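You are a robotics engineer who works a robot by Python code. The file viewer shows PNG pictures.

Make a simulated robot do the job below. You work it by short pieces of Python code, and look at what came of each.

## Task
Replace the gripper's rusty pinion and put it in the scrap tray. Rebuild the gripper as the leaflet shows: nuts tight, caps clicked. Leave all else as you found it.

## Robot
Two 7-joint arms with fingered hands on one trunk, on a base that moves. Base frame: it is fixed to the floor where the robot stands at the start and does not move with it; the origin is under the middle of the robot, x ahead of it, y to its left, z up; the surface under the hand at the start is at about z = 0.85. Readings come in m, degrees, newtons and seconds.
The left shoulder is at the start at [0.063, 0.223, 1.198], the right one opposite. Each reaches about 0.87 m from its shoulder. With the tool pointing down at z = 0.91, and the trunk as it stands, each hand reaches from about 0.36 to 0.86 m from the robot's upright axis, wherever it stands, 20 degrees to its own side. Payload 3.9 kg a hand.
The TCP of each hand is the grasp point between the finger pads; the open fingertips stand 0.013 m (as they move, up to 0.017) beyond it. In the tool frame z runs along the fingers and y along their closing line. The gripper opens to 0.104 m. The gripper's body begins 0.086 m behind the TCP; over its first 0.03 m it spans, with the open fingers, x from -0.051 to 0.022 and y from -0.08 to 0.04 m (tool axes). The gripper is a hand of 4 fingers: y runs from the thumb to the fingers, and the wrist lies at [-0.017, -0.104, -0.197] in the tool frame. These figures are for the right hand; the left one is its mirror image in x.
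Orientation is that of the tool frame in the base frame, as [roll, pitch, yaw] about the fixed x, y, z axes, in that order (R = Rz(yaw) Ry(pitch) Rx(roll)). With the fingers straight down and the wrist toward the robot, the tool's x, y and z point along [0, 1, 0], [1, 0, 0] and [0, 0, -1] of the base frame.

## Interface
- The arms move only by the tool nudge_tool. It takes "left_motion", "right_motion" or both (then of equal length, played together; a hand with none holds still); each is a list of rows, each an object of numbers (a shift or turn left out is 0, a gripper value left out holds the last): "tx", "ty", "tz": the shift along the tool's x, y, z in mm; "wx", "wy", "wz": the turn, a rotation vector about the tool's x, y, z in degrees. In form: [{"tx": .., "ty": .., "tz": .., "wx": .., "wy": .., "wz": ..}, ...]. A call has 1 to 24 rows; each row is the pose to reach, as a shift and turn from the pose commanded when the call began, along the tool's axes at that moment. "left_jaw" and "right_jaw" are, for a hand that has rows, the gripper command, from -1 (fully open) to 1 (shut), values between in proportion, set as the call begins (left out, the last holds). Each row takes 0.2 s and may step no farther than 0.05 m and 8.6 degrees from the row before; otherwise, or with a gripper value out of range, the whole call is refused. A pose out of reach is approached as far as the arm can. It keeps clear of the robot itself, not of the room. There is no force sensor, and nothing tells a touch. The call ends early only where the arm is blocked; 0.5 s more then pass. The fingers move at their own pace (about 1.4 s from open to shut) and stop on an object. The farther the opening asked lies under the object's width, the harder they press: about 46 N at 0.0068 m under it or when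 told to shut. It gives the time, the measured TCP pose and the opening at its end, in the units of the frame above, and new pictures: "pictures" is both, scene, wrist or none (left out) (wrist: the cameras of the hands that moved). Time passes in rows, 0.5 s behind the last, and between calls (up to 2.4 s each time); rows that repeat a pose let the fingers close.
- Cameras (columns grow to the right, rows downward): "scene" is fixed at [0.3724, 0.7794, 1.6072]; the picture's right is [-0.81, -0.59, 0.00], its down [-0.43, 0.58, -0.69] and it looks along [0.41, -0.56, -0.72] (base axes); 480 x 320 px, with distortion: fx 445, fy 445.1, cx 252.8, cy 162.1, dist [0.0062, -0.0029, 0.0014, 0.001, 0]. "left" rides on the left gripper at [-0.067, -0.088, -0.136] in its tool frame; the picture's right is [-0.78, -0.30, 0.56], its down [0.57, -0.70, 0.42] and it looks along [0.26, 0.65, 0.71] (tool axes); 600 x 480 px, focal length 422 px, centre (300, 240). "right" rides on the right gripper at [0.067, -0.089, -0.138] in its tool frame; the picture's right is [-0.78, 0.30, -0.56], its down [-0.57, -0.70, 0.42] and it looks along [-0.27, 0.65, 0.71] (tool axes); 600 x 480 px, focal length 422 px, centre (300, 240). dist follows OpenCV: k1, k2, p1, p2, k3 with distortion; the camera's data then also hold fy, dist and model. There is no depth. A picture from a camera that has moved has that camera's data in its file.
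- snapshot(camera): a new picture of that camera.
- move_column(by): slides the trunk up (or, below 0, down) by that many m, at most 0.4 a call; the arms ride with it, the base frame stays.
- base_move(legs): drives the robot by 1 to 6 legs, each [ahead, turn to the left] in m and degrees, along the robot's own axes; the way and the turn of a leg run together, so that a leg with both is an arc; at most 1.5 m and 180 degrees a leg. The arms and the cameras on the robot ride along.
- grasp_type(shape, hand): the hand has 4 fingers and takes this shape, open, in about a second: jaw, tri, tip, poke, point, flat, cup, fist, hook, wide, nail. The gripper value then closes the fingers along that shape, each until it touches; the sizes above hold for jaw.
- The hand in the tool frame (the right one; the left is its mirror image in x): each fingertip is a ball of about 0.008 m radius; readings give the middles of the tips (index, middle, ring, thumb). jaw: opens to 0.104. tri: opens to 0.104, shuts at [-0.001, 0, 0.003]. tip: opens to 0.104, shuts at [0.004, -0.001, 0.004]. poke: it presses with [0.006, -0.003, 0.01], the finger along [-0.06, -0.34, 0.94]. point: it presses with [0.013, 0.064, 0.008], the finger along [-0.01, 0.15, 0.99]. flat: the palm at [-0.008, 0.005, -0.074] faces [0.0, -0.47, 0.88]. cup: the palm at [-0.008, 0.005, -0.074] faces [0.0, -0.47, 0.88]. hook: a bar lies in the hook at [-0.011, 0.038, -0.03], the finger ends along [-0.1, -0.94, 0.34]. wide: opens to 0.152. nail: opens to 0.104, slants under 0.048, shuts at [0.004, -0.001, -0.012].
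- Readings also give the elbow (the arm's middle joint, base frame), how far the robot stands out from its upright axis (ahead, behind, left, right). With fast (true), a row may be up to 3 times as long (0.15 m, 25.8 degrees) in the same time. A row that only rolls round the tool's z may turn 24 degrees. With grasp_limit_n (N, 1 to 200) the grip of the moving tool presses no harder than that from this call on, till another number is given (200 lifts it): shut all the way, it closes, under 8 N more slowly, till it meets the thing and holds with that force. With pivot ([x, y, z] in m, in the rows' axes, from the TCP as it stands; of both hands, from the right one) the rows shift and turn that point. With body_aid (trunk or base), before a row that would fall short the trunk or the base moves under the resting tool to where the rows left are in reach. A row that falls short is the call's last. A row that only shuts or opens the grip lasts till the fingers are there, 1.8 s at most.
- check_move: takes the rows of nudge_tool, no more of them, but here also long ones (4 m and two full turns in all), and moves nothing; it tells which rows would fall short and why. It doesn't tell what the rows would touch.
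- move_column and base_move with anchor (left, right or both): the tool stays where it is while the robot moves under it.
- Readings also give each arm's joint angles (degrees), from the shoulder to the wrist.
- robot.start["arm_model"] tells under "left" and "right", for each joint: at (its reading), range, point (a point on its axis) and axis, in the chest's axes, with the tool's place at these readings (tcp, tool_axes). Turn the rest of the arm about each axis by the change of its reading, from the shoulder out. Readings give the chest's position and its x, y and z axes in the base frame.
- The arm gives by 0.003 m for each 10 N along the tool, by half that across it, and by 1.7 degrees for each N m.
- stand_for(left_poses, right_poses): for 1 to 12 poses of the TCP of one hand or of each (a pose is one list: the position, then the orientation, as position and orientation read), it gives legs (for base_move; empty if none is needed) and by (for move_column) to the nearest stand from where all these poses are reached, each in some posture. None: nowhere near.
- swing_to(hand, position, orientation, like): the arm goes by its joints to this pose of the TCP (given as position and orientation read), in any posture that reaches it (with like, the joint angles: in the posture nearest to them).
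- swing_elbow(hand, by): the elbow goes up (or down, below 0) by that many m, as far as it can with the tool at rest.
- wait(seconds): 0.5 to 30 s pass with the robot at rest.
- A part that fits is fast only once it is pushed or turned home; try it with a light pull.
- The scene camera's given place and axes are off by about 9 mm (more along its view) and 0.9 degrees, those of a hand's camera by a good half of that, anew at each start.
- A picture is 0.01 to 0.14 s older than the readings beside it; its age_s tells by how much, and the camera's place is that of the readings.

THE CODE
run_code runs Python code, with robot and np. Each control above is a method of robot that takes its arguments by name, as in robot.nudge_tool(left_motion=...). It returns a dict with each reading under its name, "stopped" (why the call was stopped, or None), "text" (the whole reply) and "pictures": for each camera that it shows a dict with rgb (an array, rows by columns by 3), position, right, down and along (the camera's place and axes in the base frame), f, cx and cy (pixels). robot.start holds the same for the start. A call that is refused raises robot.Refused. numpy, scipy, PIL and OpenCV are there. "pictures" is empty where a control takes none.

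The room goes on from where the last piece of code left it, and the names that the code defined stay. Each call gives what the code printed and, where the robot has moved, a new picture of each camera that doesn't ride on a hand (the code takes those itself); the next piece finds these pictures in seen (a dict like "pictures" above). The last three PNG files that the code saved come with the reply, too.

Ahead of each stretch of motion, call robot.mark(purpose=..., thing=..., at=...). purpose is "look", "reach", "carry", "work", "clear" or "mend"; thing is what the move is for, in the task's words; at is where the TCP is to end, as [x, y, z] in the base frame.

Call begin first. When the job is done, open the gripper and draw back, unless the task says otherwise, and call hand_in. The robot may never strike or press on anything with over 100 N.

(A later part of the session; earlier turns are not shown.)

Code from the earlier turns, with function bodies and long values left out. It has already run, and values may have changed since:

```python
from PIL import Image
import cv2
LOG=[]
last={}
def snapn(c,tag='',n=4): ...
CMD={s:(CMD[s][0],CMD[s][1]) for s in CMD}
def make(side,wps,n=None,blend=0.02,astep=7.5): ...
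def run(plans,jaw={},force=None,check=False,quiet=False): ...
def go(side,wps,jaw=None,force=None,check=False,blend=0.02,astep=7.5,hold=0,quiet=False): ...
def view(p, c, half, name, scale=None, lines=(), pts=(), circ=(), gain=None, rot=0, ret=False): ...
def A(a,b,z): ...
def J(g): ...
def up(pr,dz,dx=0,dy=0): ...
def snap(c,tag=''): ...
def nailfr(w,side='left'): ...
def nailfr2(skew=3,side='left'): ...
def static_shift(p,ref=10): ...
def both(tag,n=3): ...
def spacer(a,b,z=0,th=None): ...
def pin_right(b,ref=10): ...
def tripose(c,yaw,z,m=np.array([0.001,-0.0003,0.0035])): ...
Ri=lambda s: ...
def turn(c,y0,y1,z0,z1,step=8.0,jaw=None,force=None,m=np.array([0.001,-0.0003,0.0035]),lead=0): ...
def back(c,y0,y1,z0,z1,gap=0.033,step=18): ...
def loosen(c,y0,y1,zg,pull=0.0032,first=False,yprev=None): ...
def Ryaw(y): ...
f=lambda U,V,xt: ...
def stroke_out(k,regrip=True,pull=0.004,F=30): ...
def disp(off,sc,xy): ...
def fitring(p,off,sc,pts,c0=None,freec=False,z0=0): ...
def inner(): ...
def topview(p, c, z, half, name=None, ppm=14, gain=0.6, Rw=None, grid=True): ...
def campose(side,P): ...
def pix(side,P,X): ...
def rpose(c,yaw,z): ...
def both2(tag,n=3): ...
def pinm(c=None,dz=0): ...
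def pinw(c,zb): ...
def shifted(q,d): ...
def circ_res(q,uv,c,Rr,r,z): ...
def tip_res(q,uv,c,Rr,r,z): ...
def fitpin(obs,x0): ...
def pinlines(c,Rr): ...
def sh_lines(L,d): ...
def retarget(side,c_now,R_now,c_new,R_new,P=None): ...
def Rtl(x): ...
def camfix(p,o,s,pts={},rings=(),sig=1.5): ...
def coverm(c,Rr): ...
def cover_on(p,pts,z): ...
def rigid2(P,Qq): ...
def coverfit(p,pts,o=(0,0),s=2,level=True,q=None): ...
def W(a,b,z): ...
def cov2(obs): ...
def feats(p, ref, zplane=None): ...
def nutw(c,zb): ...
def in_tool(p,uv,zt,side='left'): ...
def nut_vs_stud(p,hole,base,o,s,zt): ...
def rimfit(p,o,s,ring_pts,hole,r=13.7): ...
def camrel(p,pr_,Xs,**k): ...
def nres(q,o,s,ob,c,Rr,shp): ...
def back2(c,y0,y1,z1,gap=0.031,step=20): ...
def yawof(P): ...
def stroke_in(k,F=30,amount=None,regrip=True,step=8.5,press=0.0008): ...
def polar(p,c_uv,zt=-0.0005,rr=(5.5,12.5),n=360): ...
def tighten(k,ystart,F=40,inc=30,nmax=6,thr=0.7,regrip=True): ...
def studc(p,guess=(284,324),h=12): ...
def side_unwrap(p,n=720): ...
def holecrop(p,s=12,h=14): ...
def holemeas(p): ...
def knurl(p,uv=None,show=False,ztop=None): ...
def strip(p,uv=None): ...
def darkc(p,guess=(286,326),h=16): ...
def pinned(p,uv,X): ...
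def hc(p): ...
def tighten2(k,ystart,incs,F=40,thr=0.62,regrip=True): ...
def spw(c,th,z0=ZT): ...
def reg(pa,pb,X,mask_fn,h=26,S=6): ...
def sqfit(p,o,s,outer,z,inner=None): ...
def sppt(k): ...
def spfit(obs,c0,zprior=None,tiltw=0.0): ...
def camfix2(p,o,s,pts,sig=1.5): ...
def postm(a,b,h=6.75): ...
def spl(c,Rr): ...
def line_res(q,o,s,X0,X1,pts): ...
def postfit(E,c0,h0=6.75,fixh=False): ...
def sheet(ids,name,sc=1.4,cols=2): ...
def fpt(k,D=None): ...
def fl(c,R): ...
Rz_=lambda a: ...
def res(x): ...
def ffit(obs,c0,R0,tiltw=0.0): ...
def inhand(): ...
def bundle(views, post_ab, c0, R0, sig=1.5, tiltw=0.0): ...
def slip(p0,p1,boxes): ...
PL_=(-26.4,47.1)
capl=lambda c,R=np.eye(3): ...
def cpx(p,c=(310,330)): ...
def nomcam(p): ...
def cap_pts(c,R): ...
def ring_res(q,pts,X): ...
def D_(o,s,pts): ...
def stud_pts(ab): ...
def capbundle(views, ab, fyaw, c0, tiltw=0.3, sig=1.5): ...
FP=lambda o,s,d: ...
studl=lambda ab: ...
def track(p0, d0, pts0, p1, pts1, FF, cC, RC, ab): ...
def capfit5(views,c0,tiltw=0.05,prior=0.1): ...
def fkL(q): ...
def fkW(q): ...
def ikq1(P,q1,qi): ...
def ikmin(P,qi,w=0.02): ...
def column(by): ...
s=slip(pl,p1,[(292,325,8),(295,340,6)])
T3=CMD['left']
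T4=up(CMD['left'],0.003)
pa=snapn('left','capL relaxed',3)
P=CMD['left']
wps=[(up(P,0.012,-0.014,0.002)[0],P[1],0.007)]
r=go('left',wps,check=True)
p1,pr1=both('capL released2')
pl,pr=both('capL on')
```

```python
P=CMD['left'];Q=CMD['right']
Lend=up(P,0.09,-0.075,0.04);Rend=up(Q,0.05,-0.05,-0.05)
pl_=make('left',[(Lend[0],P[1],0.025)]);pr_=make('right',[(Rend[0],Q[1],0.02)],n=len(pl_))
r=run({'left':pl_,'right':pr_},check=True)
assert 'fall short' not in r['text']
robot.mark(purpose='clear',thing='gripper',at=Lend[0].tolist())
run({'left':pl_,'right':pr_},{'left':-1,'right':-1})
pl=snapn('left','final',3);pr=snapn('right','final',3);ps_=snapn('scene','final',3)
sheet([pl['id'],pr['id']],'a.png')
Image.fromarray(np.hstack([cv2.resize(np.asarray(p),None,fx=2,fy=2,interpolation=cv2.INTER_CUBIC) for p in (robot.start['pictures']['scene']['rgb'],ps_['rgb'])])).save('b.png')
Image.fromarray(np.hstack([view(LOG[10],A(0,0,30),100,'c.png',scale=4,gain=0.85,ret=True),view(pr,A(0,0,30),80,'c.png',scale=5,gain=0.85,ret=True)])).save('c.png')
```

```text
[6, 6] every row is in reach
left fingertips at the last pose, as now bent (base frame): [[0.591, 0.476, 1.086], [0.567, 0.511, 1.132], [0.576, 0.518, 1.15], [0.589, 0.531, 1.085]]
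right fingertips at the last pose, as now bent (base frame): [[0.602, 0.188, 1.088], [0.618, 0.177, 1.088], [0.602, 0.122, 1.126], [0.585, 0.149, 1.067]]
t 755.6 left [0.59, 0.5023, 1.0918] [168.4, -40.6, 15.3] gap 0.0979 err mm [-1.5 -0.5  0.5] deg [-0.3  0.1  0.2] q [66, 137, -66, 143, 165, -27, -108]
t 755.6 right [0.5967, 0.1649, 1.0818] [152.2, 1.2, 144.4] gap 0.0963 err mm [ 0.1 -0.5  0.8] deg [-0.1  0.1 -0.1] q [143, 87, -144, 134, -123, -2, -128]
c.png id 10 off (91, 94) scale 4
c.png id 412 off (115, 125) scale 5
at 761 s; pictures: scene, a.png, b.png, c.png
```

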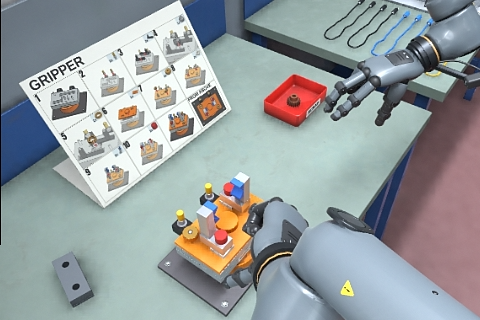

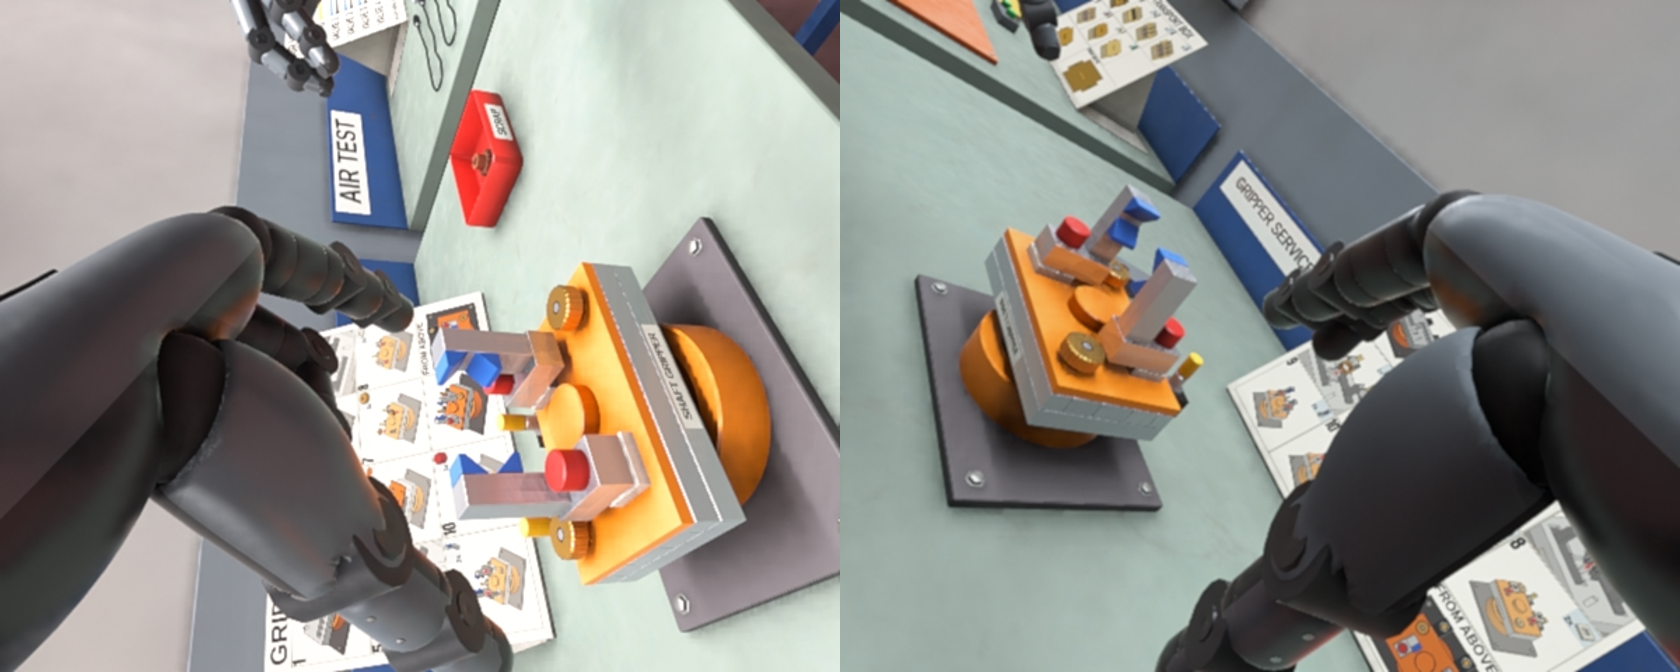

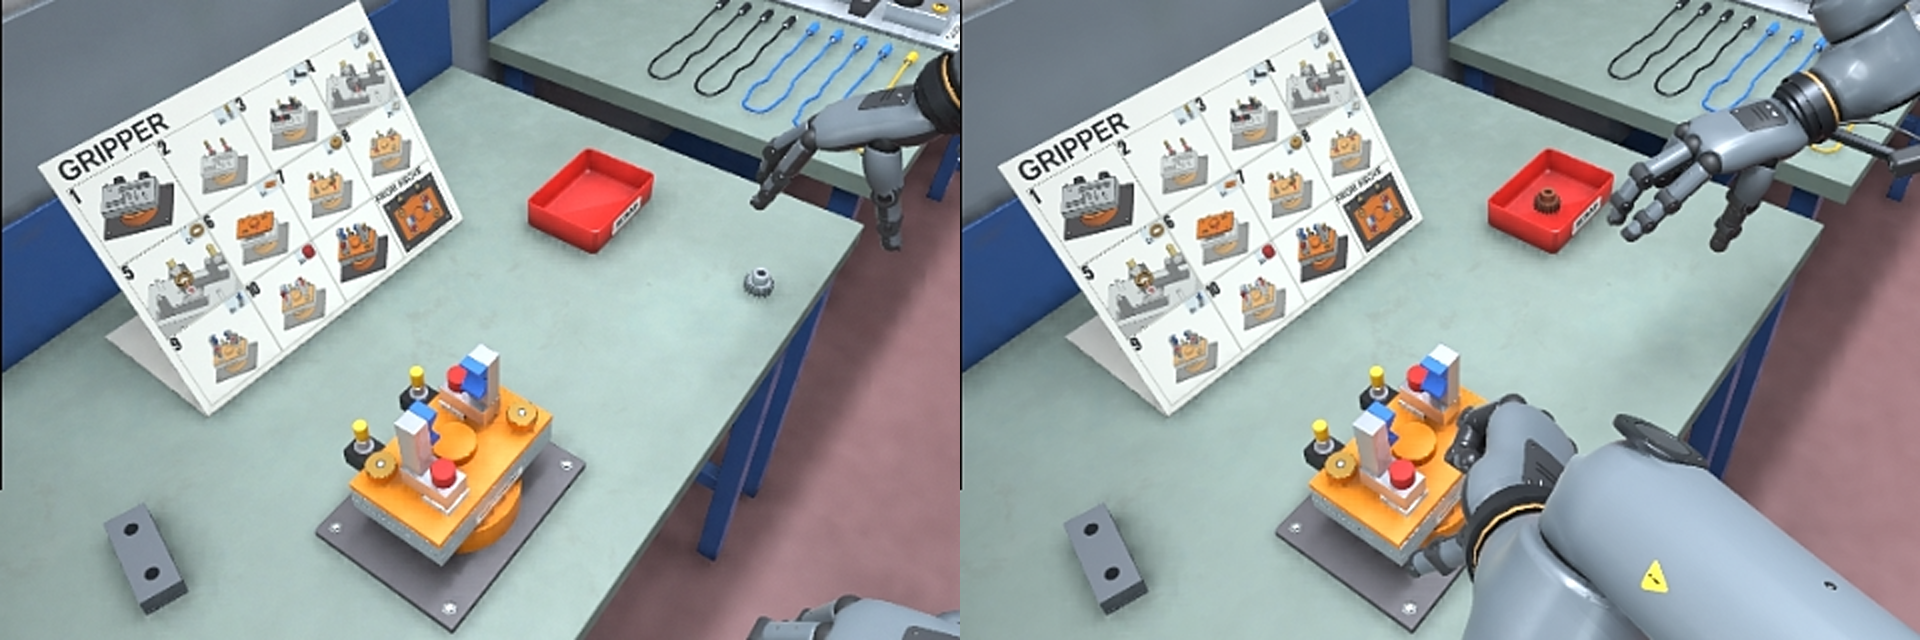

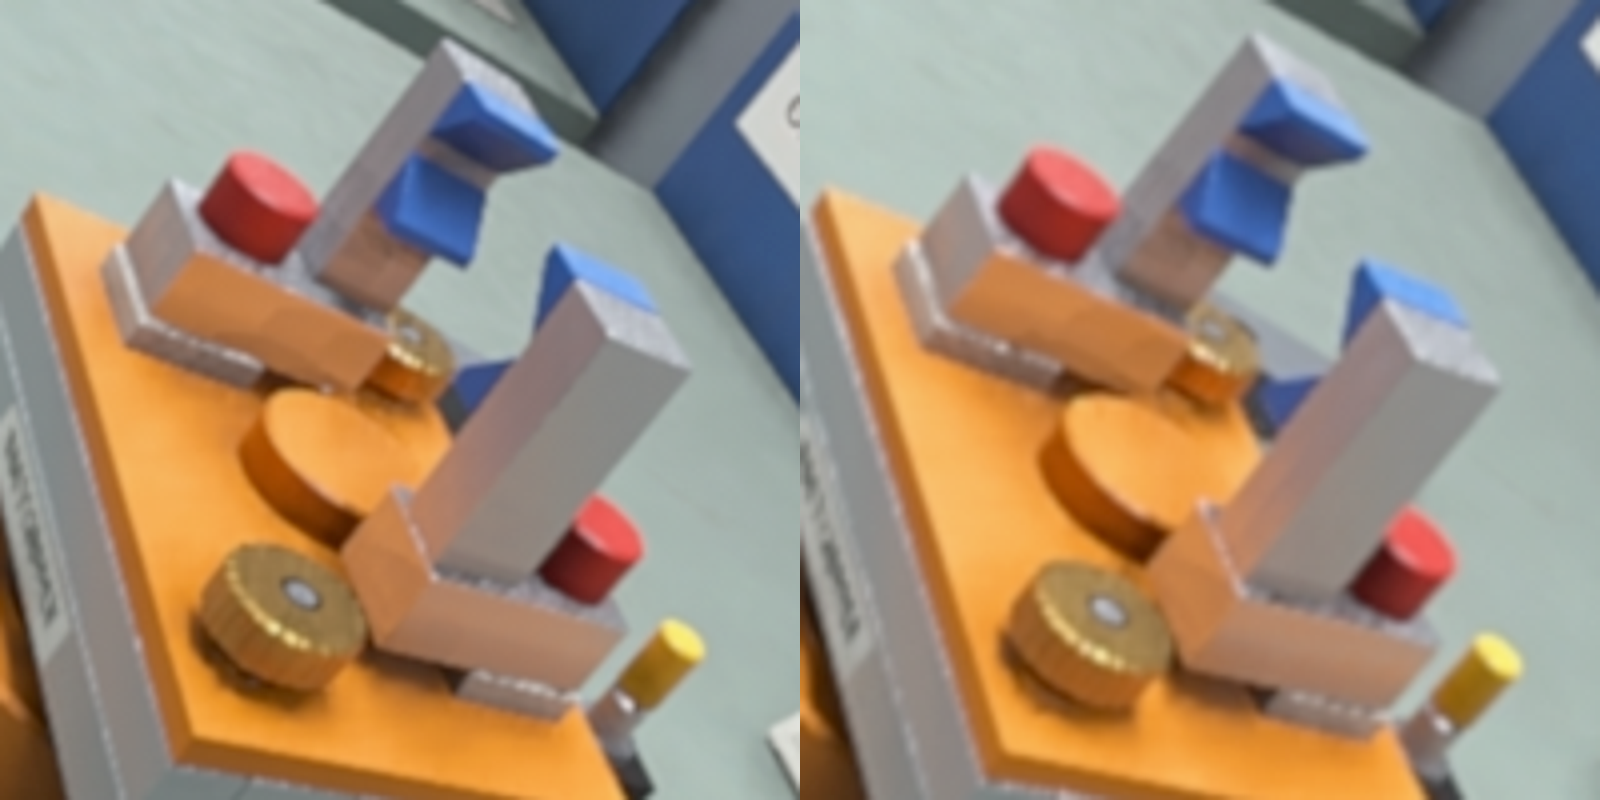

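Request:
hand_in()

```text
Handed in.
```

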